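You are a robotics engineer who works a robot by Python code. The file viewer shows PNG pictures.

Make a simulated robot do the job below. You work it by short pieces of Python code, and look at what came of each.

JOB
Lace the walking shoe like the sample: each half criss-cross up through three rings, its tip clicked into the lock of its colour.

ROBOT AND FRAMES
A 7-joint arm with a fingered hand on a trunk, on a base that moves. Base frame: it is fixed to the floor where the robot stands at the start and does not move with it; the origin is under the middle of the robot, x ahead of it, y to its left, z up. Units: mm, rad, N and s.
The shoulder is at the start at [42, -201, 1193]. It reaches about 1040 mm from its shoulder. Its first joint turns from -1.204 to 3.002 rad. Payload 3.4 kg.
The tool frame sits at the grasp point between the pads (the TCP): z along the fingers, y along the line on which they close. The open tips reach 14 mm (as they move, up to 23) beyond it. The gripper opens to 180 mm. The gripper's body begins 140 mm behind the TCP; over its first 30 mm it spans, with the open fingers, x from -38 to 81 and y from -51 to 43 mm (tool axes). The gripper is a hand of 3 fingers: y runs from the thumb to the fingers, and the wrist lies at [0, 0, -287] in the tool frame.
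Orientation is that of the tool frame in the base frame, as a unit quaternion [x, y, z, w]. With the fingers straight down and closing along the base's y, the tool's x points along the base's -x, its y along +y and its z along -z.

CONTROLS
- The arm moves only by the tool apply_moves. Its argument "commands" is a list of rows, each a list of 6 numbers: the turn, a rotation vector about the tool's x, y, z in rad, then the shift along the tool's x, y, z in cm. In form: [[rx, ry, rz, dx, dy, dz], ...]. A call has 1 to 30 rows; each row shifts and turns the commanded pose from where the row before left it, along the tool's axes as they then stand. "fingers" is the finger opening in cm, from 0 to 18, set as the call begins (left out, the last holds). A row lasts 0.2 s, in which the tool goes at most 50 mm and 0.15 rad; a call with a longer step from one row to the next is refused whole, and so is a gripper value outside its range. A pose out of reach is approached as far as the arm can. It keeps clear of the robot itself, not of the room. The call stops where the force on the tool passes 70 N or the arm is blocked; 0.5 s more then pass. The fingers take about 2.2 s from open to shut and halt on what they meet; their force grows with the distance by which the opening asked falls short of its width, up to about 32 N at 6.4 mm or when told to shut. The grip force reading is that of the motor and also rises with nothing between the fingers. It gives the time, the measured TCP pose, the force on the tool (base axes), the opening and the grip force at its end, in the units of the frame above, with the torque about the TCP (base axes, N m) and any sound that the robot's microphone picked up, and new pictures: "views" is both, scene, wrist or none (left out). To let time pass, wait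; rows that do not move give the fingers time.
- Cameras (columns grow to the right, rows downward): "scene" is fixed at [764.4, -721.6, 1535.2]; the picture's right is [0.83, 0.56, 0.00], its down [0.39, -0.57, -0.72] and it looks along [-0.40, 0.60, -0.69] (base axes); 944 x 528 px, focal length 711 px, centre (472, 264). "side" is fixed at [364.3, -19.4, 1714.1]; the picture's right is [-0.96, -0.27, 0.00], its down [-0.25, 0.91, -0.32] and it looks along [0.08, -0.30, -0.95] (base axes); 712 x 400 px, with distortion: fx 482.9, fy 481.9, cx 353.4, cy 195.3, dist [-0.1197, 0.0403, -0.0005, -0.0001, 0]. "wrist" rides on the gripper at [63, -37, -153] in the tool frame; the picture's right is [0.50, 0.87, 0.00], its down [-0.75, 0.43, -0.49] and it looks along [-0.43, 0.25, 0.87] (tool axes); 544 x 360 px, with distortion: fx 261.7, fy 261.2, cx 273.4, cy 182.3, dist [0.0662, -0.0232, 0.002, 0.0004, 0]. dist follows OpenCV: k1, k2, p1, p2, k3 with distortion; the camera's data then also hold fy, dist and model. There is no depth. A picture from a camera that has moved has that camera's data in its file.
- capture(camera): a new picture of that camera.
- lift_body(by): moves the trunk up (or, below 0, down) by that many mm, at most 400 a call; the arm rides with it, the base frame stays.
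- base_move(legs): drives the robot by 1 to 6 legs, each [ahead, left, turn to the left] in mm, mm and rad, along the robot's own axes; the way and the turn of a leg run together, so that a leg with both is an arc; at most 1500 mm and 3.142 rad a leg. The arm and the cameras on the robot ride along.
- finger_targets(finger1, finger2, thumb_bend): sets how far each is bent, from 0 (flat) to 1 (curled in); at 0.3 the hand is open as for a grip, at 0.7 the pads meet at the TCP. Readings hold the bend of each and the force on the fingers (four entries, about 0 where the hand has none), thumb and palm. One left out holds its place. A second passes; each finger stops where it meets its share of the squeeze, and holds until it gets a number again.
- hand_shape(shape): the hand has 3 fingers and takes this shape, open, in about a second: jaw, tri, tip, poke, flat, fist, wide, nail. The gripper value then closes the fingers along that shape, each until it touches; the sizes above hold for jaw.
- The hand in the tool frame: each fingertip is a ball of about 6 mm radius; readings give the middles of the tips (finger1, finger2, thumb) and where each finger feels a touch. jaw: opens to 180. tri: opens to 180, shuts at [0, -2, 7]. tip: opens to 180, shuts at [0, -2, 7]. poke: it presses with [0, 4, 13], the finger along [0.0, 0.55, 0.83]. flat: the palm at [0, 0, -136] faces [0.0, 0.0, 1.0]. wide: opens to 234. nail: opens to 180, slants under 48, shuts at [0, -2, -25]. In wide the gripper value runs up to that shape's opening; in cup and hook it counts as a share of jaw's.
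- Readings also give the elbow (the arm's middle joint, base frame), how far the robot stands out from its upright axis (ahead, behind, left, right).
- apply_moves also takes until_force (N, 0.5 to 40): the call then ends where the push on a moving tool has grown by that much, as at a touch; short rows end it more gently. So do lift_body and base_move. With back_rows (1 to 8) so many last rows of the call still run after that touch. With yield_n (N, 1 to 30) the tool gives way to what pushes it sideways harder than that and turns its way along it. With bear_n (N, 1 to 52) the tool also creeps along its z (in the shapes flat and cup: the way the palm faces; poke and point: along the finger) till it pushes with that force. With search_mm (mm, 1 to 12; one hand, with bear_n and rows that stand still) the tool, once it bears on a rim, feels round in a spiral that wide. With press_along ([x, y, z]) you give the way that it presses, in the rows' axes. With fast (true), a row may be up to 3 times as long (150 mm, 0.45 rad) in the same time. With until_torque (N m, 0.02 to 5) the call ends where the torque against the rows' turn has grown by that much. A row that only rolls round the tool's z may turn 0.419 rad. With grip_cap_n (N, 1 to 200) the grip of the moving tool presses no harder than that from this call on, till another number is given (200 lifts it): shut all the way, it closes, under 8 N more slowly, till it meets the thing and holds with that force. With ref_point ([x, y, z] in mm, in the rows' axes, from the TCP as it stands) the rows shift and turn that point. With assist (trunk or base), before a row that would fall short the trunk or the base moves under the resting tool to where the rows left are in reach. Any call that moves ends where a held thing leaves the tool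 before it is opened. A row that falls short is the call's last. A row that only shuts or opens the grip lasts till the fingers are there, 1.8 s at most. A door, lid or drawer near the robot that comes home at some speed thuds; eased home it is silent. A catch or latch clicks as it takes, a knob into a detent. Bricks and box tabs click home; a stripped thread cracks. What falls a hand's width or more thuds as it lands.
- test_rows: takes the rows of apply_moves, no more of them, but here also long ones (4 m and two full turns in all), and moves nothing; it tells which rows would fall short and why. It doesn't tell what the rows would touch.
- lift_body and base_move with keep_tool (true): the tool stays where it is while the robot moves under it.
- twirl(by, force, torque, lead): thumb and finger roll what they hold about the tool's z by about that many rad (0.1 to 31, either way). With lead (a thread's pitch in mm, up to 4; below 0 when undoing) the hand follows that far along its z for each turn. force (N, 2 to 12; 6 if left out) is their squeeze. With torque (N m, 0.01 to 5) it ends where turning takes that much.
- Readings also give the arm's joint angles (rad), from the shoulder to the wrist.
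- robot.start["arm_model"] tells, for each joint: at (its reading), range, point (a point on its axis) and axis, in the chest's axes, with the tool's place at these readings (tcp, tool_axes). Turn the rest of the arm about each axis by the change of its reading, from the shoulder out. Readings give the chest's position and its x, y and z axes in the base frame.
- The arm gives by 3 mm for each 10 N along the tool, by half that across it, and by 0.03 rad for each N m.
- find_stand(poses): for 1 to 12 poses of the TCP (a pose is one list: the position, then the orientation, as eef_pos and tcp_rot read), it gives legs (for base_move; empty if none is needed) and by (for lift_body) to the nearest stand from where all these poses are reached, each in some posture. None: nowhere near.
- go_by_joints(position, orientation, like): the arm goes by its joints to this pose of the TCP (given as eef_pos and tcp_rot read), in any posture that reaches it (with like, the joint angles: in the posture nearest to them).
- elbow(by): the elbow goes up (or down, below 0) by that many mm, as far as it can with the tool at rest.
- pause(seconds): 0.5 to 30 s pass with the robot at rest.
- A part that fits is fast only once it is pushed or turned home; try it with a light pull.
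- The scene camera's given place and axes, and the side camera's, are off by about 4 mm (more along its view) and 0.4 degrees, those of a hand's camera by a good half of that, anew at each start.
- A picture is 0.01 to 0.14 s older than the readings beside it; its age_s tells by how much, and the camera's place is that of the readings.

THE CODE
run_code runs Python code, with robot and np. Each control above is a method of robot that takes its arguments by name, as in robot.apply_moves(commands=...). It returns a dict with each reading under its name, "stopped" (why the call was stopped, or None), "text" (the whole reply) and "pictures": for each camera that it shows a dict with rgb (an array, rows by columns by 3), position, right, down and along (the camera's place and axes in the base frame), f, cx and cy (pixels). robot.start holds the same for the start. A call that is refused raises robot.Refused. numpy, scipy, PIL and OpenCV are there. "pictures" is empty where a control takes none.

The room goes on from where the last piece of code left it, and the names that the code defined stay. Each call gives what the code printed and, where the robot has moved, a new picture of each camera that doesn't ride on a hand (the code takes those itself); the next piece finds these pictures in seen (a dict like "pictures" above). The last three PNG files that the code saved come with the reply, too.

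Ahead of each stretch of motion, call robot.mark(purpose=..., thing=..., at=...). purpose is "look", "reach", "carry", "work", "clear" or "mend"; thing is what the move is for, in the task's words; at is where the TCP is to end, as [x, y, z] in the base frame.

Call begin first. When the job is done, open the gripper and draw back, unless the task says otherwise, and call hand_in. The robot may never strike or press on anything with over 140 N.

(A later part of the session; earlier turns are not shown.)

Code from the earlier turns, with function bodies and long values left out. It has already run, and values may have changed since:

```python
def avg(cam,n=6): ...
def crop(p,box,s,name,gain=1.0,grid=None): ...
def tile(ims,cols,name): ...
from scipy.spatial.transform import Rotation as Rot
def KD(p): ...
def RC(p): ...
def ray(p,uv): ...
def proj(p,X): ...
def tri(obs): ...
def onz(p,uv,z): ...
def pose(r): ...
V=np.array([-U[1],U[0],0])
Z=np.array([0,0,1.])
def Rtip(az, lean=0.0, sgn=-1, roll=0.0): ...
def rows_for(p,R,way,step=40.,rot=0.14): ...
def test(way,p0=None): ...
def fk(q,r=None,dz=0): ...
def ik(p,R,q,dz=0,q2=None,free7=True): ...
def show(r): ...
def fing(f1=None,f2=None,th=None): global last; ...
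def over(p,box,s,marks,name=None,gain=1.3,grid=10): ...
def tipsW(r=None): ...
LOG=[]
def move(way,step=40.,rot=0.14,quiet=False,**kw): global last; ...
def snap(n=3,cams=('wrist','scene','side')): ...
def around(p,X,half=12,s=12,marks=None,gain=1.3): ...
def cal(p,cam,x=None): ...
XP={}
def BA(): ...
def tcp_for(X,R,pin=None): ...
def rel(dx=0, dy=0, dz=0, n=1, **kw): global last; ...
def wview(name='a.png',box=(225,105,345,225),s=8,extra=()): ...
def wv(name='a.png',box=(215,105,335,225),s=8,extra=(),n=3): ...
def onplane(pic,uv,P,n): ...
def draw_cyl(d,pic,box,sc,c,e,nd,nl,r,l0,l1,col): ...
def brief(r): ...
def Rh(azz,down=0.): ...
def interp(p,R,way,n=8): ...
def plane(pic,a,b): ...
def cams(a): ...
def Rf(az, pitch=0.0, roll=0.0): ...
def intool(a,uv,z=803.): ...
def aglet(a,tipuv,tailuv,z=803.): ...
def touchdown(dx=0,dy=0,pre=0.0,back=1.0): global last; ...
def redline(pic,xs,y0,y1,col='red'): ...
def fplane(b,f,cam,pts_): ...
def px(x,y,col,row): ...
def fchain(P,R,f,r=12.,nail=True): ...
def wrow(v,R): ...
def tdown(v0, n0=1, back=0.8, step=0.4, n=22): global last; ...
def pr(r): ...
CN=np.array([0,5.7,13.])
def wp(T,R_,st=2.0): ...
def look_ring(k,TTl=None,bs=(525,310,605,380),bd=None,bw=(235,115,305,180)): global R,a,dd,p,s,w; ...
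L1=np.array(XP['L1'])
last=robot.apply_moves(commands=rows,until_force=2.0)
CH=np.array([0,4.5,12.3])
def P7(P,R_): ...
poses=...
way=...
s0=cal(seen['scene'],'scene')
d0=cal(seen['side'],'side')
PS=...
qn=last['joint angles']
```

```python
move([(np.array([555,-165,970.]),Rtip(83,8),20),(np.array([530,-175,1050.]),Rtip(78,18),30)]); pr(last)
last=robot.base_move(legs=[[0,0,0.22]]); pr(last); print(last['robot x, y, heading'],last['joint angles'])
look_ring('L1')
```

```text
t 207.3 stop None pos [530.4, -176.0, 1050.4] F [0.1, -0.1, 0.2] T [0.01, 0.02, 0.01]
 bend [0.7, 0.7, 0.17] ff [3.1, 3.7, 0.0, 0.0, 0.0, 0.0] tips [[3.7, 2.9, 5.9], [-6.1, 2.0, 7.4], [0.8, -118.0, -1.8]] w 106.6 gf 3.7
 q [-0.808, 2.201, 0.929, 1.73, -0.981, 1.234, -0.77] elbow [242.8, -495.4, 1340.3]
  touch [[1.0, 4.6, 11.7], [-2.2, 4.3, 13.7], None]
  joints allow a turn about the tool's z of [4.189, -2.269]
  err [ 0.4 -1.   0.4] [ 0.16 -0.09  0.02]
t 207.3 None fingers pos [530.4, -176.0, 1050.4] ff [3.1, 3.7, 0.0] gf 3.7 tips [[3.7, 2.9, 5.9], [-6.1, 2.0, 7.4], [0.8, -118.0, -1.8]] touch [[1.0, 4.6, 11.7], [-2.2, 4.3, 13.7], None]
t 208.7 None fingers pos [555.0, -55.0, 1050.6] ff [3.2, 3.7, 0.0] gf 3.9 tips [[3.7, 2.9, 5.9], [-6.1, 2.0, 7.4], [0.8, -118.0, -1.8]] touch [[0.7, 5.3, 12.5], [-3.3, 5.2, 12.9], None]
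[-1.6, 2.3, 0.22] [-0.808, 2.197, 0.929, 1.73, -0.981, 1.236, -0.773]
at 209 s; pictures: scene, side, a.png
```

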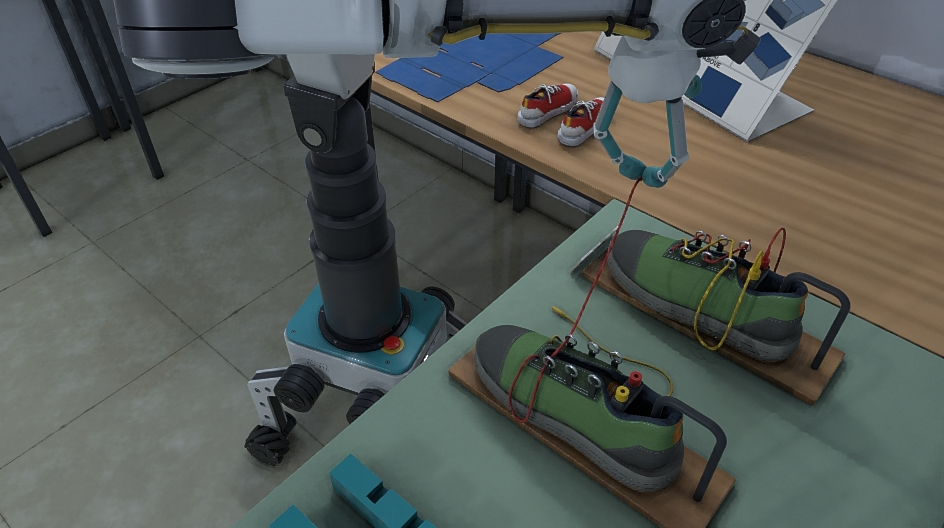

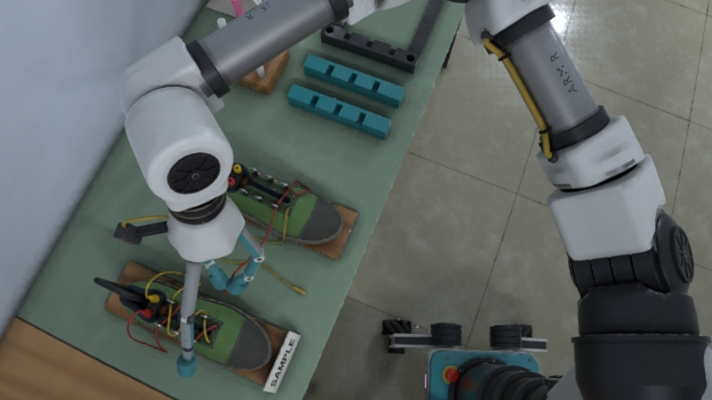

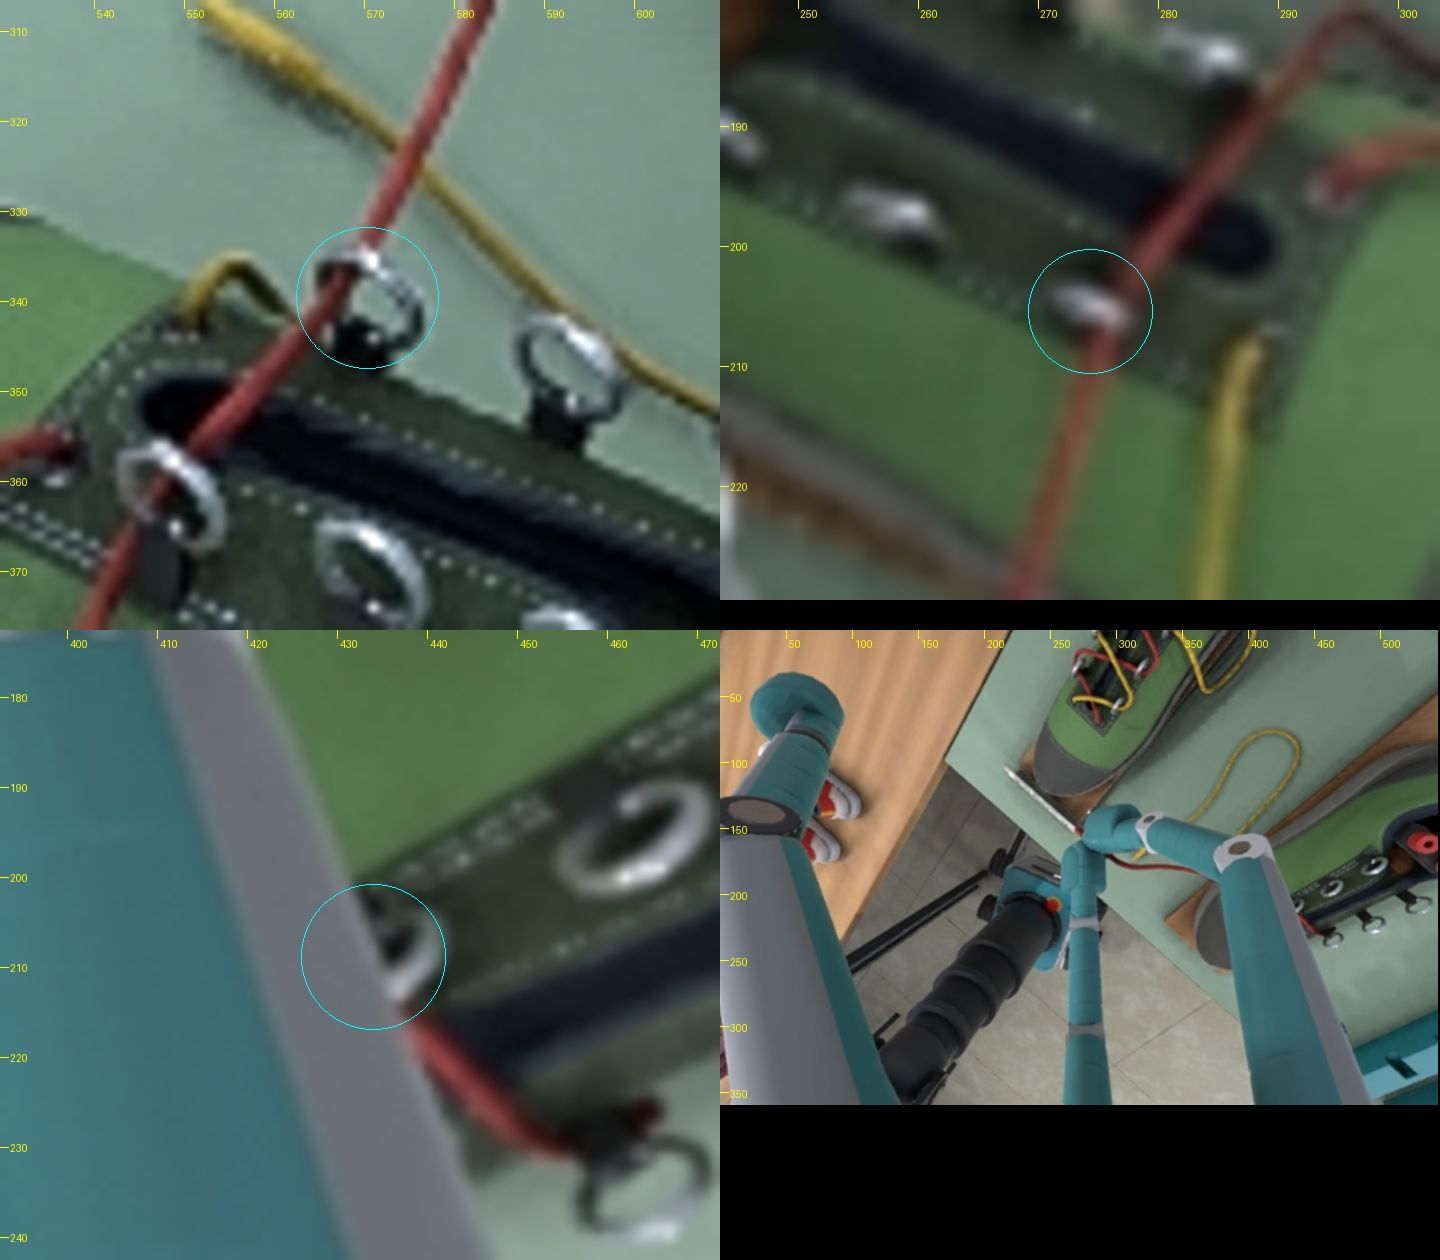

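```python
Ru=Rtip(90,30)
def at_dist(k,dirv,dist,R_): 
    dirv=np.array(dirv,float)/np.linalg.norm(dirv); return np.array(XP[k])+dirv*dist-R_@CH
Pu=at_dist('L1',[-0.15,0.42,0.9],345,Ru); print(Pu)
test([(Pu,Ru)])
move([(Pu,Ru,22)]); pr(last)
a=snap(4); w,s,dd=cams(a)
tile([crop(s,(490,310,610,430),6,None,1.3,10),crop(dd,(240,160,330,230),8,None,1.3,10)],2,'a.png')
```

```text
[ 508.93  -77.17 1228.16]
every row is in reach
fingertips at the last pose, as now bent (base frame): [[513.0, -77.0, 1221.0], [503.0, -76.0, 1221.0], [509.0, 24.0, 1289.0]]
t 211.2 stop None pos [508.1, -77.6, 1228.2] F [0.0, -0.9, -0.4] T [-0.01, 0.02, 0.0]
 bend [0.7, 0.7, 0.17] ff [3.1, 3.8, 0.0, 0.0, 0.0, 0.1] tips [[3.7, 2.9, 5.9], [-6.1, 2.0, 7.4], [0.8, -118.0, -1.8]] w 106.6 gf 2.9
 q [-0.565, 2.077, 1.035, 1.686, -0.763, 1.454, -0.766] elbow [285.9, -471.2, 1353.5]
  touch [[1.0, 5.2, 12.0], [-3.5, 5.0, 13.0], None]
  joints allow a turn about the tool's z of [4.363, -2.269]
  err [-0.83 -0.43  0.04] [-0.2  -0.14  0.08]
t 211.2 None fingers pos [508.1, -77.6, 1228.2] ff [3.1, 3.8, 0.0] gf 2.9 tips [[3.7, 2.9, 5.9], [-6.1, 2.0, 7.4], [0.8, -118.0, -1.8]] touch [[1.0, 5.2, 12.0], [-3.5, 5.0, 13.0], None]
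at 211 s; pictures: scene, side, a.png
```

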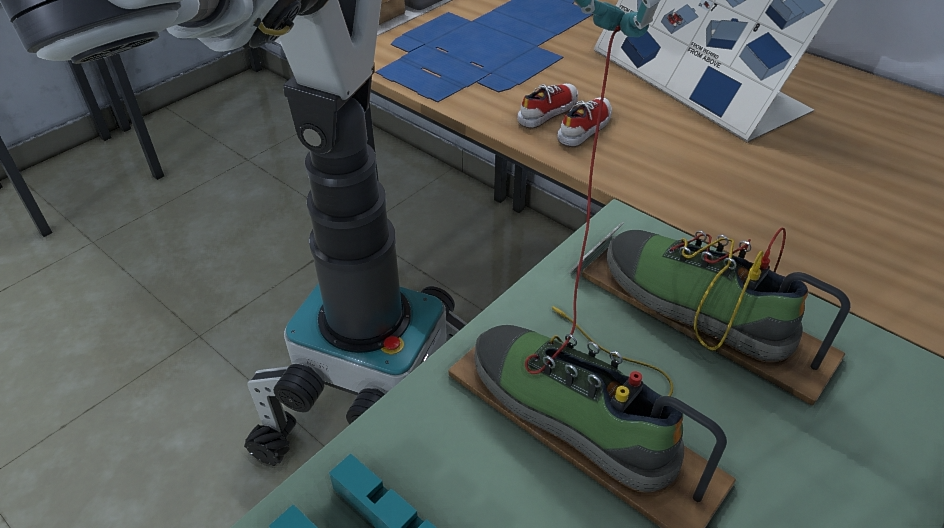

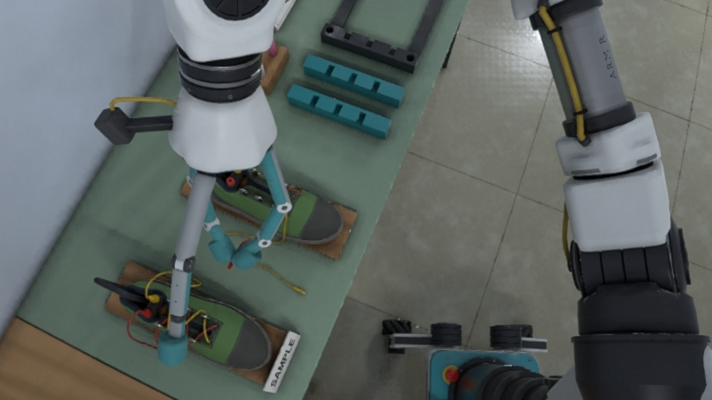

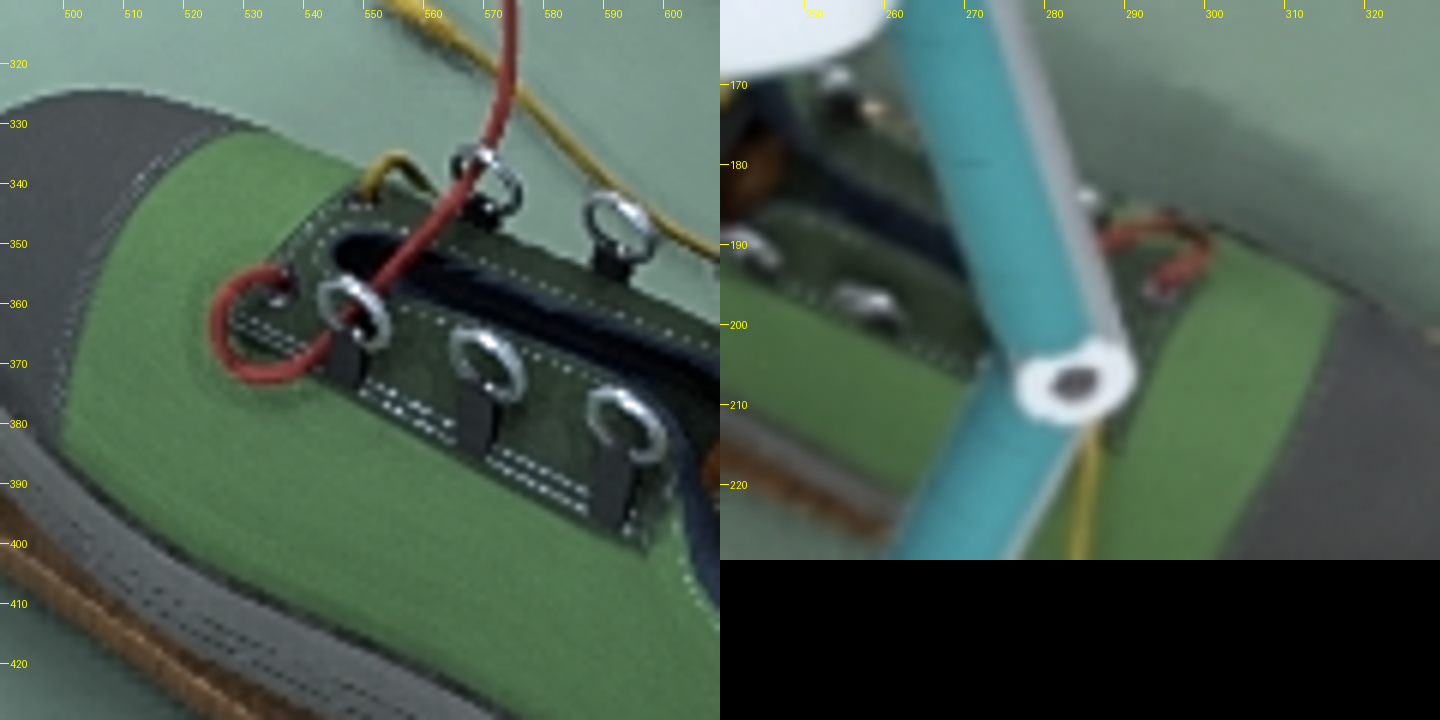

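```python
p,R=pose(last); dirv=(p+R@CH-L1); dirv/=np.linalg.norm(dirv)
last=robot.apply_moves(commands=[wrow(dirv*4.75,R)]*8,until_force=0.8); pr(last); print(last['force'])
a=snap(4); w,s,dd=cams(a)
tile([crop(s,(490,310,610,430),6,None,1.3,10),crop(dd,(240,160,330,230),8,None,1.3,10)],2,'a.png')
```

```text
t 213.6 None fingers pos [503.3, -63.0, 1262.3] ff [3.1, 3.8, 0.0] gf 3.7 tips [[3.7, 2.9, 5.9], [-6.1, 2.0, 7.4], [0.8, -118.0, -1.8]] touch [[0.7, 4.6, 11.8], [-2.5, 4.5, 12.9], None]
[-0.1, -0.3, 0.1]
at 214 s; pictures: scene, side, a.png
```

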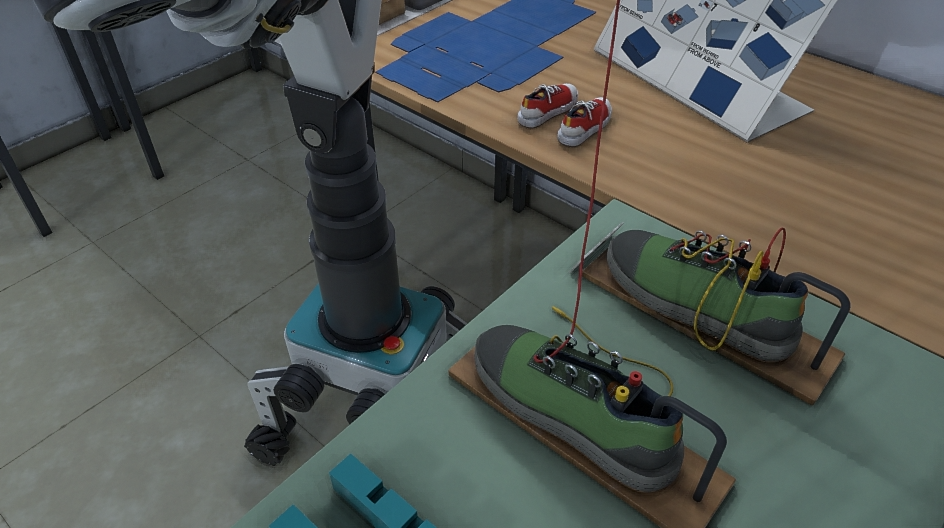

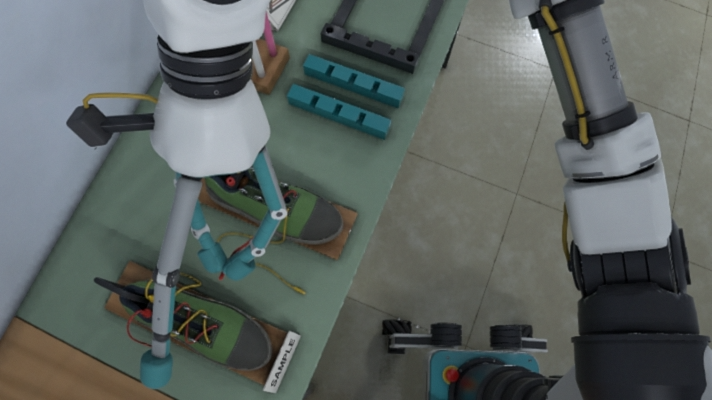

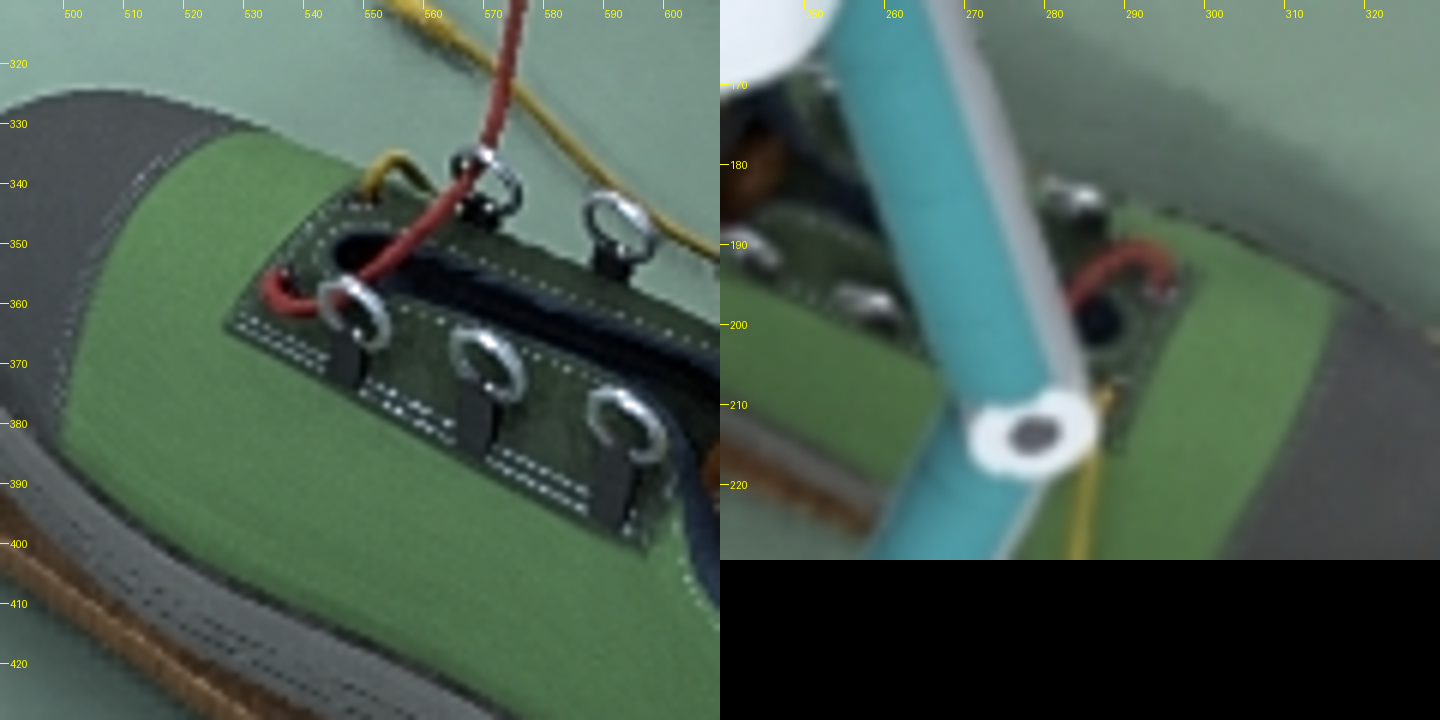

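```python
last=robot.apply_moves(commands=[wrow(dirv*3.0,R)]*3,until_force=0.8); pr(last)
Rl=Rtip(-7,10)
robot.mark(purpose='carry',thing='red lace tip: to the table for a rear grip',at=[715.,-130.,817.])
way=[(np.array([495,-115,1130.]),Rtip(66,22),35),(np.array([535,-125,990.]),Rtip(36,14),35),(np.array([625,-128,885.]),Rtip(6,10),30),(np.array([712,-130,838.]),Rl,22)]
test(way)
move(way); pr(last)
a=wv('a.png',box=(220,110,340,220),s=7)
```

```text
t 215.2 None fingers pos [502.1, -59.1, 1271.5] ff [3.1, 3.9, 0.1] gf 3.9 tips [[3.7, 2.9, 5.9], [-6.1, 2.0, 7.4], [0.8, -118.0, -1.8]] touch [[1.1, 5.4, 12.1], [-2.7, 4.8, 13.6], None]
every row is in reach
fingertips at the last pose, as now bent (base frame): [[709.0, -134.0, 830.0], [711.0, -124.0, 829.0], [826.0, -144.0, 859.0]]
t 219.9 stop None pos [711.7, -129.7, 836.9] F [-0.3, 0.2, 0.5] T [0.01, 0.03, 0.01]
 bend [0.7, 0.7, 0.17] ff [3.2, 3.8, 0.0, 0.1, 0.0, 0.0] tips [[3.7, 2.9, 5.9], [-6.1, 2.0, 7.4], [0.8, -118.0, -1.8]] w 106.7 gf 3.3
 q [-1.117, 2.48, 0.695, 1.34, -1.225, 0.946, 0.834] elbow [428.0, -334.0, 1290.6]
  touch [[1.8, 4.8, 12.2], [-3.1, 5.1, 12.4], None]
  joints allow a turn about the tool's z of [2.094, -3.84]
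  err [-0.3  0.3 -1.1] [0.05 0.17 0.09]
t 219.9 None fingers pos [711.7, -129.7, 836.9] ff [3.2, 3.8, 0.0] gf 3.3 tips [[3.7, 2.9, 5.9], [-6.1, 2.0, 7.4], [0.8, -118.0, -1.8]] touch [[1.8, 4.8, 12.2], [-3.1, 5.1, 12.4], None]
at 220 s; pictures: scene, side, a.png
```

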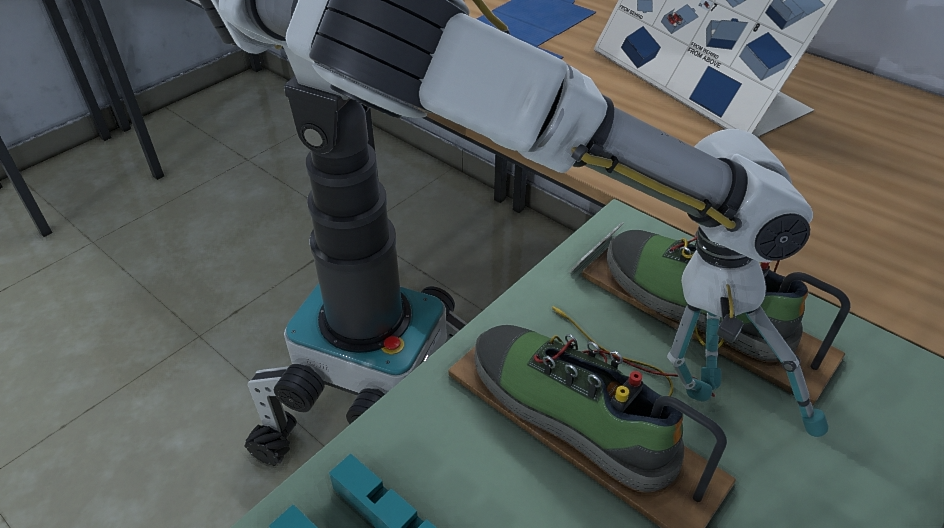

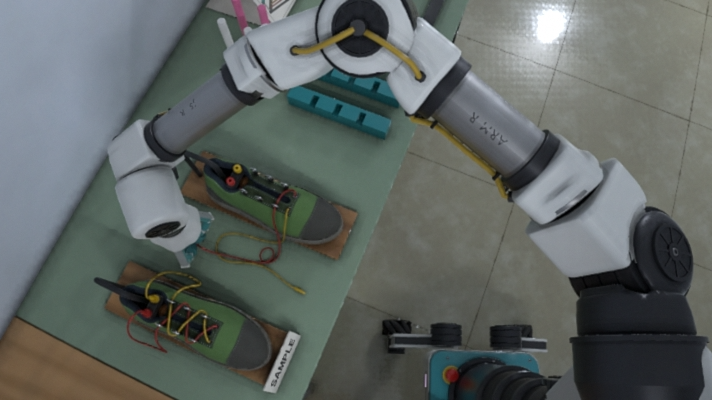

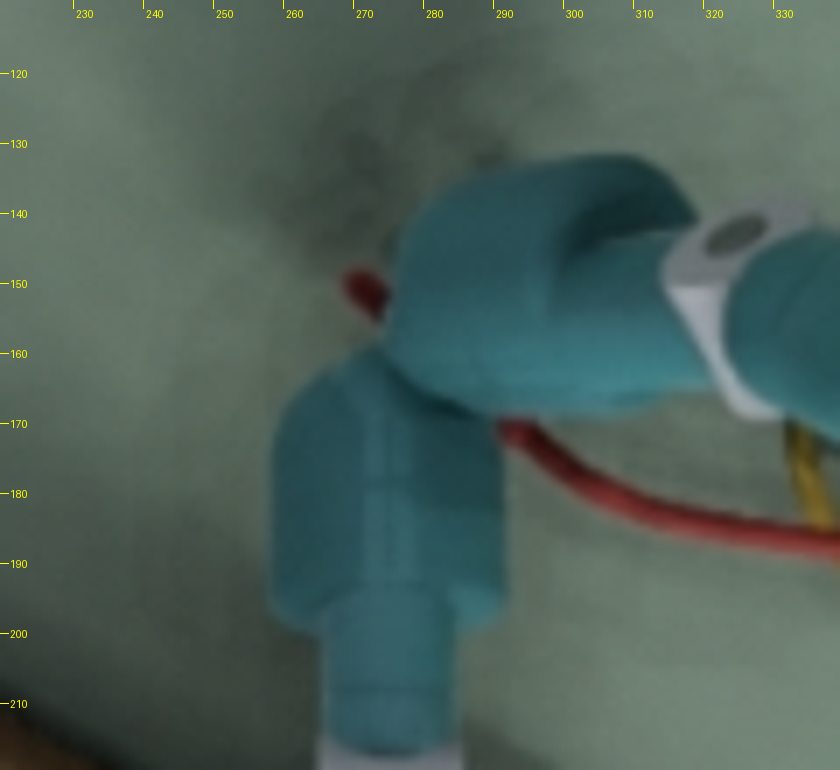

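```python
tdown([0,0,-15.0],n0=4,back=0.7)
last=robot.finger_targets(finger1=0.685,finger2=0.685); pr(last)
a=wv('a.png',box=(220,110,340,220),s=7)
crop(a['side'],(160,180,330,310),6,'b.png',1.3,10);
```

```text
t 225.1 None pos [712.0, -129.4, 817.2] F [0.1, 0.3, -0.5] ff [3.4, 4.0] tips [[3.7, 2.9, 5.9], [-6.1, 2.0, 7.4]] bend [0.71, 0.7, 0.17] touch [[1.5, 5.5, 12.1], [-3.3, 5.1, 11.8], None]
['touch: [[1.5, 5.5, 12.1], [-3.3, 5.1, 11.8], -]', 'a touch in row 20; it went on from row 27']
t 225.6 None pos [712.0, -129.4, 817.3] F [0.3, 0.3, -0.6] ff [3.3, 4.1] tips [[3.7, 2.9, 5.9], [-6.1, 2.0, 7.4]] bend [0.71, 0.7, 0.17] touch [[0.4, 4.4, 12.3], [-3.8, 5.1, 12.8], None]
t 225.9 None pos [712.1, -129.5, 817.3] F [0.8, 0.6, 0.4] ff [3.2, 4.0] tips [[3.7, 2.9, 5.9], [-6.1, 2.0, 7.4]] bend [0.71, 0.7, 0.17] touch [[0.8, 4.2, 12.5], [-2.9, 4.1, 12.7], None]
t 226.4 None pos [711.3, -130.2, 818.2] F [0.2, 0.1, 0.2] ff [3.5, 4.0] tips [[3.7, 2.9, 5.9], [-6.1, 2.0, 7.4]] bend [0.71, 0.7, 0.17] touch [[0.9, 4.9, 11.4], [-3.3, 5.4, 13.4], None]
t 227.1 None pos [710.6, -129.4, 817.7] F [0.0, 0.0, -0.4] ff [3.4, 4.0] tips [[3.7, 2.9, 5.9], [-6.1, 2.0, 7.4]] bend [0.71, 0.7, 0.17] touch [[0.1, 5.2, 11.5], [-3.3, 4.3, 12.4], None]
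t 227.9 None fingers pos [710.7, -129.5, 817.9] ff [0.1, 0.0, 0.0] gf 0.0 tips [[9.1, 5.0, 5.9], [-10.0, 4.8, 7.3], [0.8, -118.0, -1.8]] touch None
at 228 s; pictures: scene, side, a.png, b.png
```

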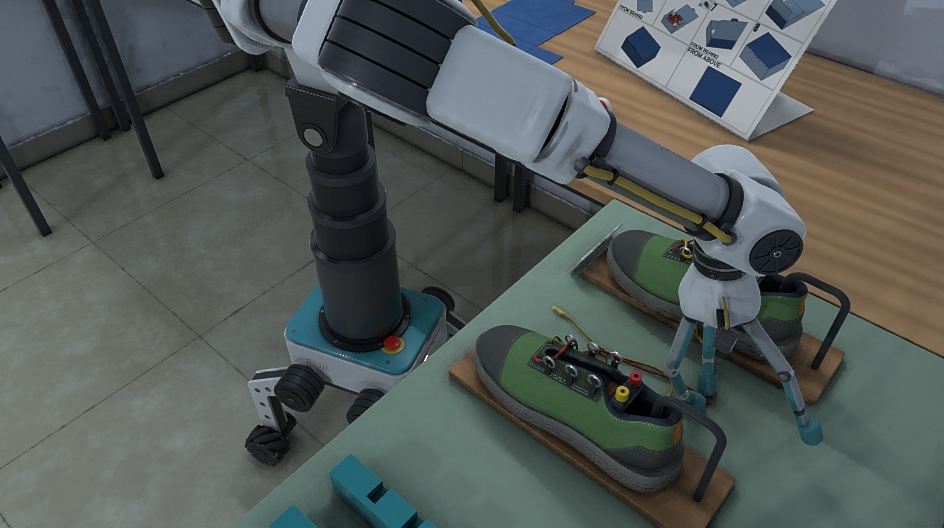

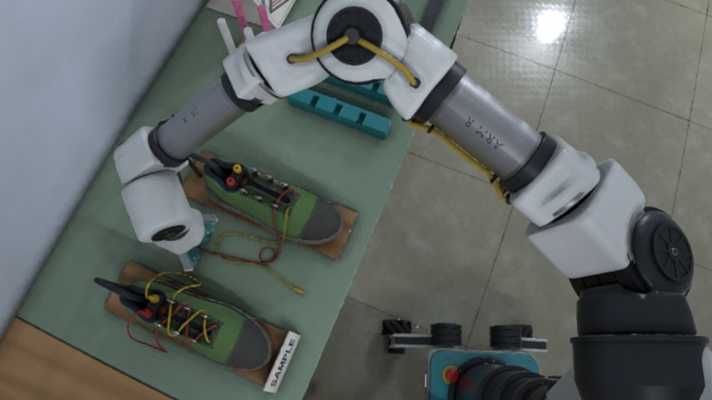

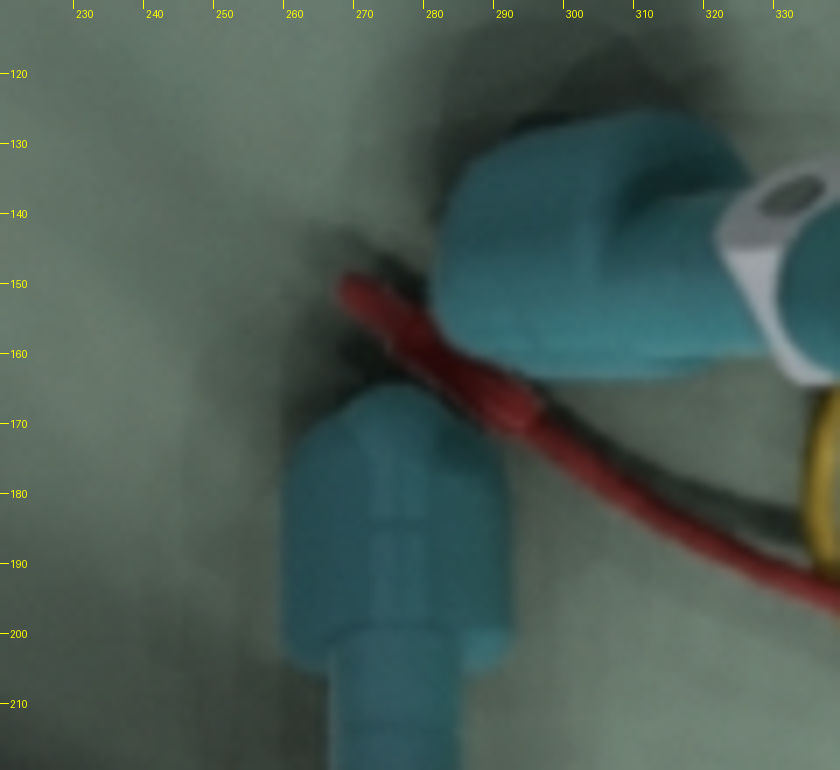

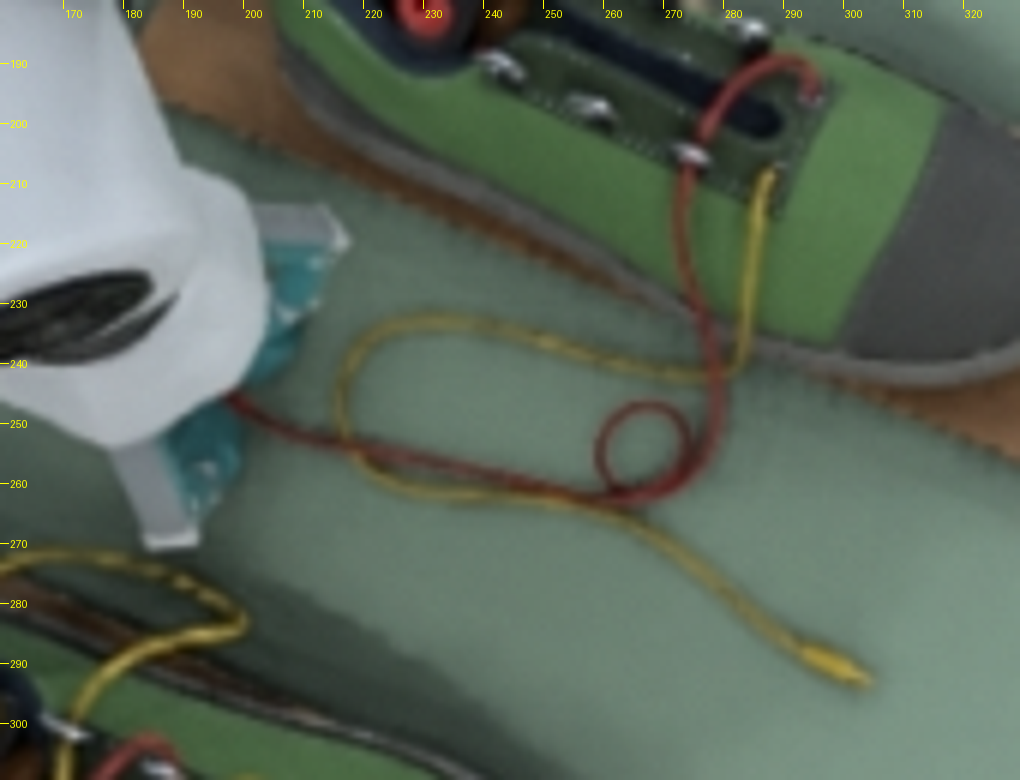

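```python
def tdown(v0,n0=1,back=0.7,step=0.4,n=22,hold=False):
    global last
    p,R=pose(last)
    rows=[wrow(np.array(v0)/n0,R)]*n0+[wrow([0,0,-step],R)]*n+[wrow([0,0,back],R)]
    last=robot.apply_moves(commands=rows,until_force=1.0,back_rows=1); pr(last)
    print([l for l in last['text'].split('\n') if 'touch in' in l])
    for i in range(3):
        if hold or max(last['finger forces'][:2])<0.25: break
        last=robot.apply_moves(commands=[wrow([0,0,0.3],R)]); pr(last)
def regrip_vec(a,tipuv,tailuv,dist=20.0):
    t,d,az=aglet(a,tipuv,tailuv); p,R=pose(a['r'])
    print('tool',intool(a,tipuv),intool(a,tailuv))
    dv=t-d*dist-R@CN-p; print('dv',dv); return dv
dv=regrip_vec(a,(268,150),(296.3,170))
robot.mark(purpose='reach',thing='red lace tip: rear grip',at=[float(x) for x in pose(last)[0]+dv*[1,1,0]])
```

```text
tip [ 719.16 -129.35  803.  ] tail [ 695.08 -124.67  803.  ] len 24.5 az 349.0
tool [-1.16 -5.67 16.13] [-2.91 18.43 11.88]
dv [-7.84  3.55 -1.11]
at 228 s; pictures: none, as the robot has not moved
```

```python
tdown([dv[0],dv[1],0],n0=2,back=0.6)
a=wv('a.png',box=(220,110,340,220),s=7)
```

```text
t 231.8 None fingers pos [702.5, -125.5, 816.4] ff [0.1, 0.0, 0.1] gf 0.0 tips [[11.0, 5.9, 7.0], [-10.5, 7.1, 6.8], [0.8, -118.0, -1.8]] touch None
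['a touch in row 12; it went on from row 25']
at 232 s; pictures: scene, side, a.png
```

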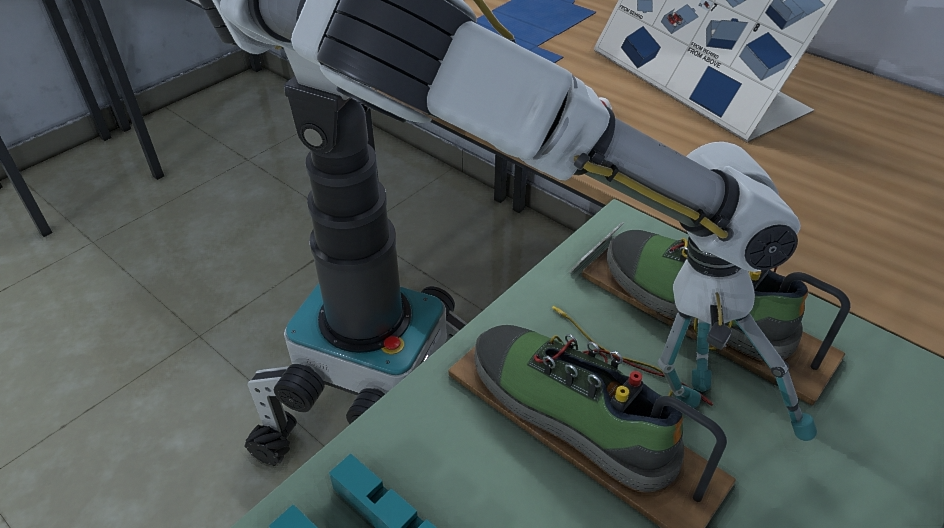

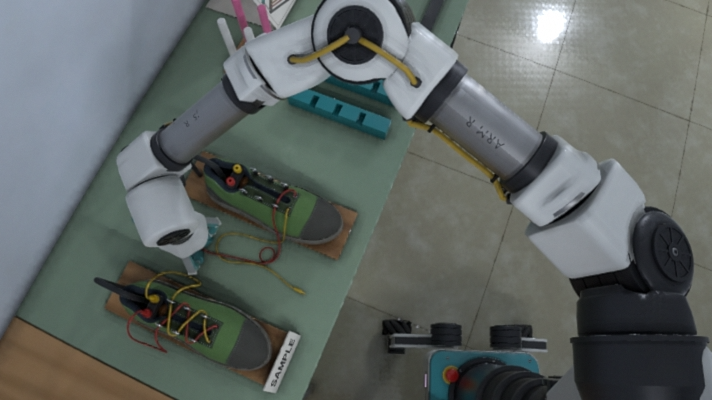

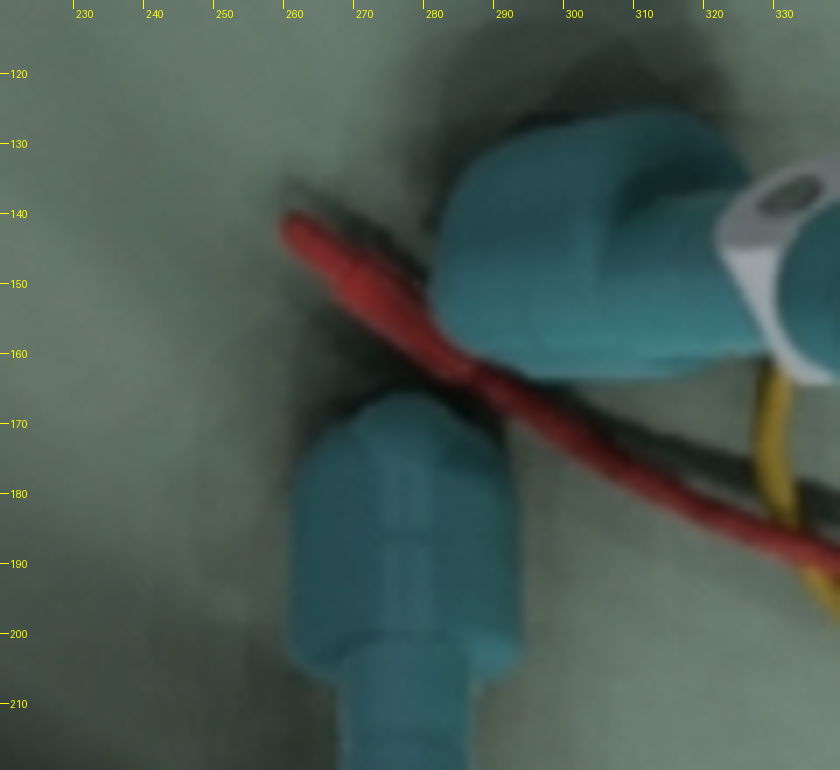

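```python
dv=regrip_vec(a,(259.7,141),(287,162))
p,R=pose(last)
if np.hypot(dv[0],dv[1])>0.8:
    last=robot.apply_moves(commands=[wrow([dv[0],dv[1],0],R)]); pr(last)
last=robot.finger_targets(finger1=0.728,finger2=0.728); pr(last)
if min(last['finger forces'][:2])<1.5:
    last=robot.pause(seconds=0.5); pr(last)
a=wv('a.png',box=(220,110,340,220),s=7)
```

```text
tip [ 719.52 -130.67  803.  ] tail [ 696.4  -125.17  803.  ] len 23.8 az 346.6
tool [  3.09 -14.93  16.23] [ 0.41  8.33 12.14]
dv [ 0.89 -0.95  0.39]
t 232.6 None fingers pos [702.7, -125.5, 816.4] ff [0.1, 0.0, 0.0] gf 0.0 tips [[11.0, 5.9, 7.0], [-9.1, 6.0, 6.5], [0.8, -118.0, -1.8]] touch None
t 233.5 None fingers pos [702.7, -125.6, 816.6] ff [0.1, 0.0, 0.0] gf 0.1 tips [[4.7, 1.3, 5.5], [-4.9, 0.5, 4.9], [0.8, -118.0, -1.8]] touch None
t 234.0 None fingers pos [702.7, -125.6, 816.6] ff [0.1, 0.1, 0.0] gf 0.0 tips [[4.7, 1.3, 5.5], [-4.9, 0.5, 4.9], [0.8, -118.0, -1.8]] touch None
at 234 s; pictures: scene, side, a.png
```

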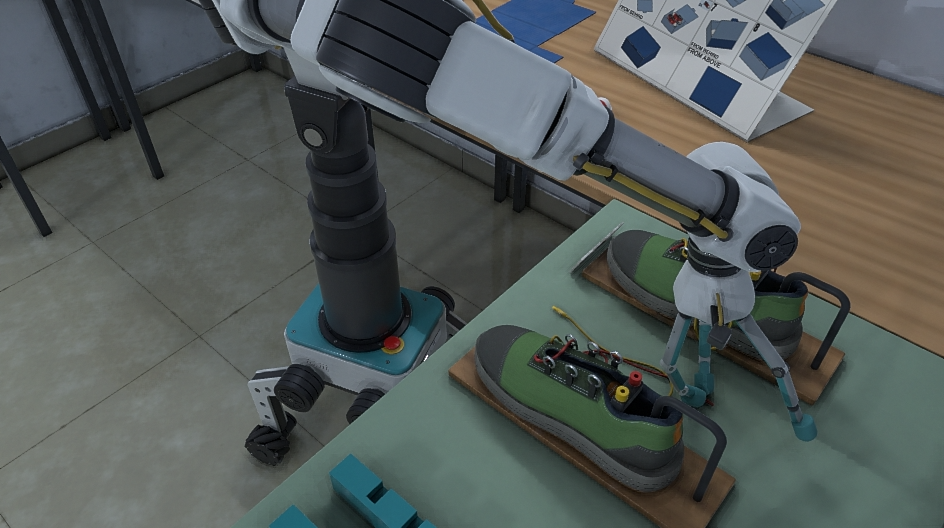

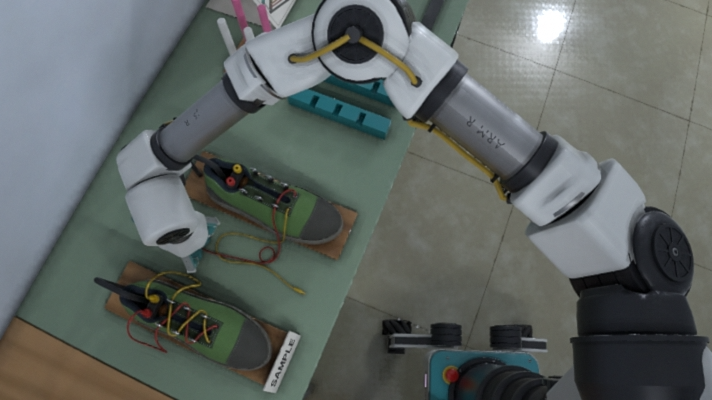

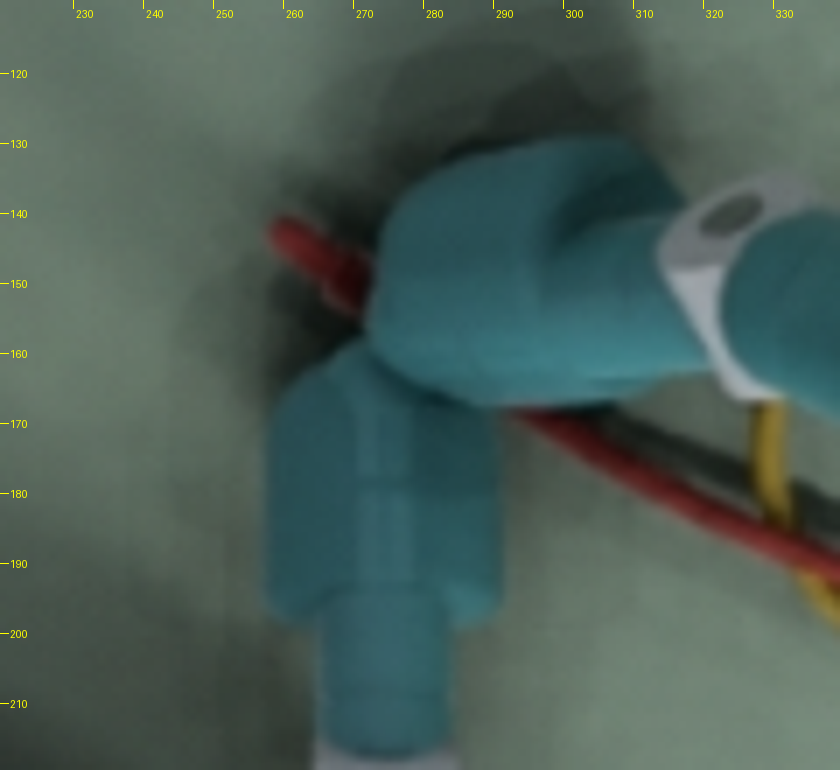

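```python
robot.mark(purpose='mend',thing='red lace tip: rear grip',at=[706.,-126.5,816.5])
last=robot.finger_targets(finger1=0.688,finger2=0.688); pr(last)
a=wv('a.png',box=(220,110,340,220),s=7)
```

```text
t 235.0 None fingers pos [704.1, -125.2, 817.2] ff [0.1, 0.0, 0.1] gf 0.0 tips [[8.8, 4.7, 7.0], [-8.9, 5.4, 7.1], [0.8, -118.0, -1.8]] touch None
at 235 s; pictures: scene, side, a.png
```

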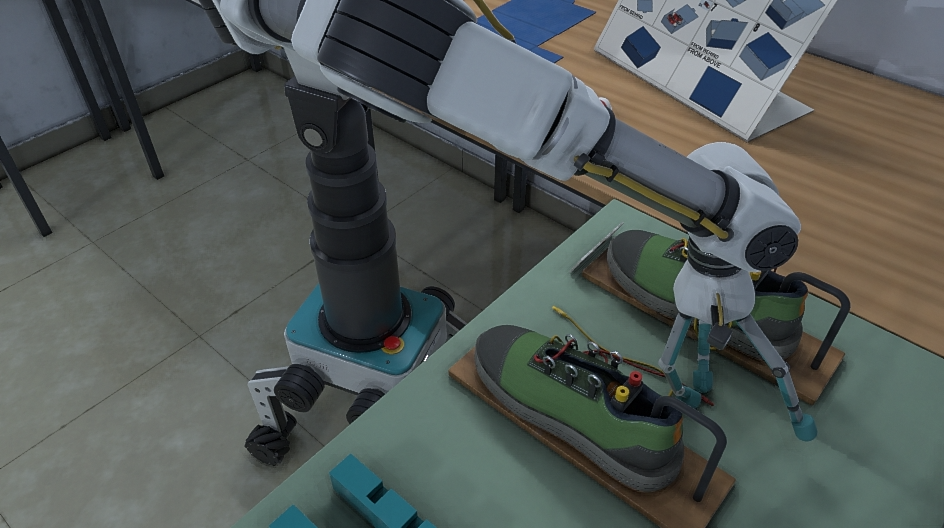

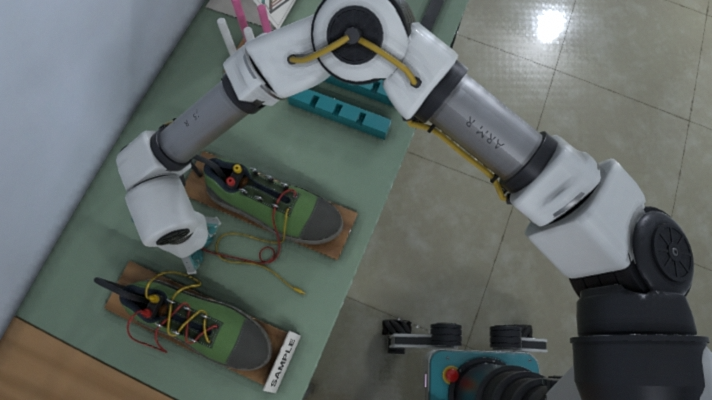

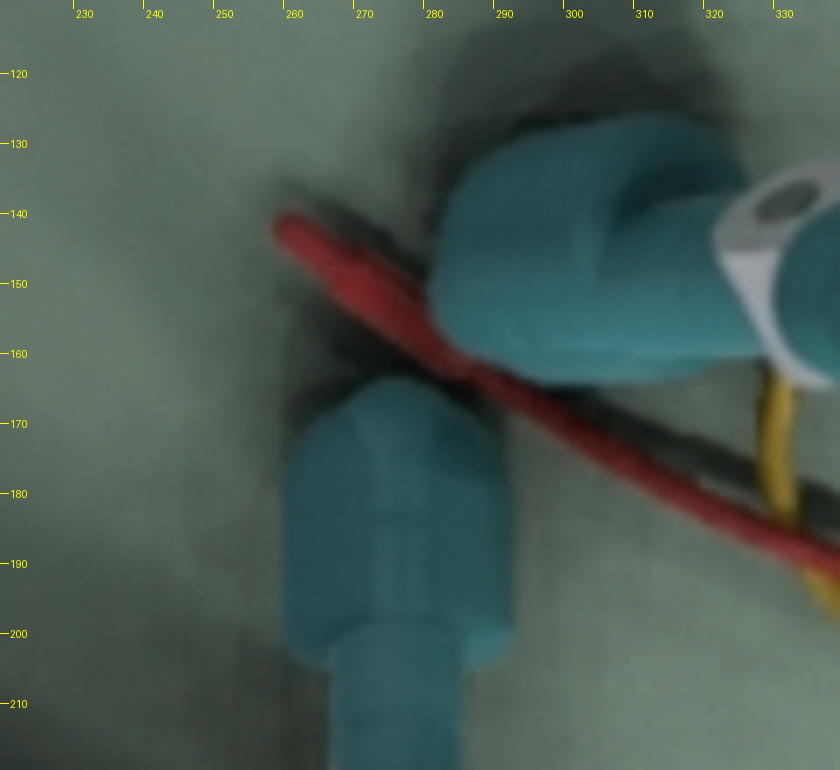

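```python
dv=regrip_vec(a,(258.7,141),(286,162),dist=18.3)
p,R=pose(last)
last=robot.apply_moves(commands=[wrow([dv[0]/2,dv[1]/2,0],R)]*2); pr(last)
last=robot.finger_targets(finger1=0.70,finger2=0.70); pr(last)
a=wv('a.png',box=(220,110,340,220),s=7)
```

```text
tip [ 720.42 -131.63  803.  ] tail [ 697.44 -126.14  803.  ] len 23.6 az 346.5
tool [  4.43 -14.26  16.93] [ 1.74  8.87 12.86]
dv [ 1.86 -2.59 -0.41]
t 235.8 None fingers pos [706.0, -128.7, 815.0] ff [0.1, 0.0, 0.0] gf 0.1 tips [[8.8, 4.7, 7.0], [-8.9, 5.4, 7.1], [0.8, -118.0, -1.8]] touch None
t 237.2 None fingers pos [706.1, -128.9, 815.3] ff [1.2, 0.9, 0.0] gf 0.7 tips [[5.3, 2.8, 6.9], [-4.9, 3.1, 7.0], [0.8, -118.0, -1.8]] touch [[0.2, 4.4, 12.0], [-2.0, 4.5, 12.1], None]
at 237 s; pictures: scene, side, a.png
```

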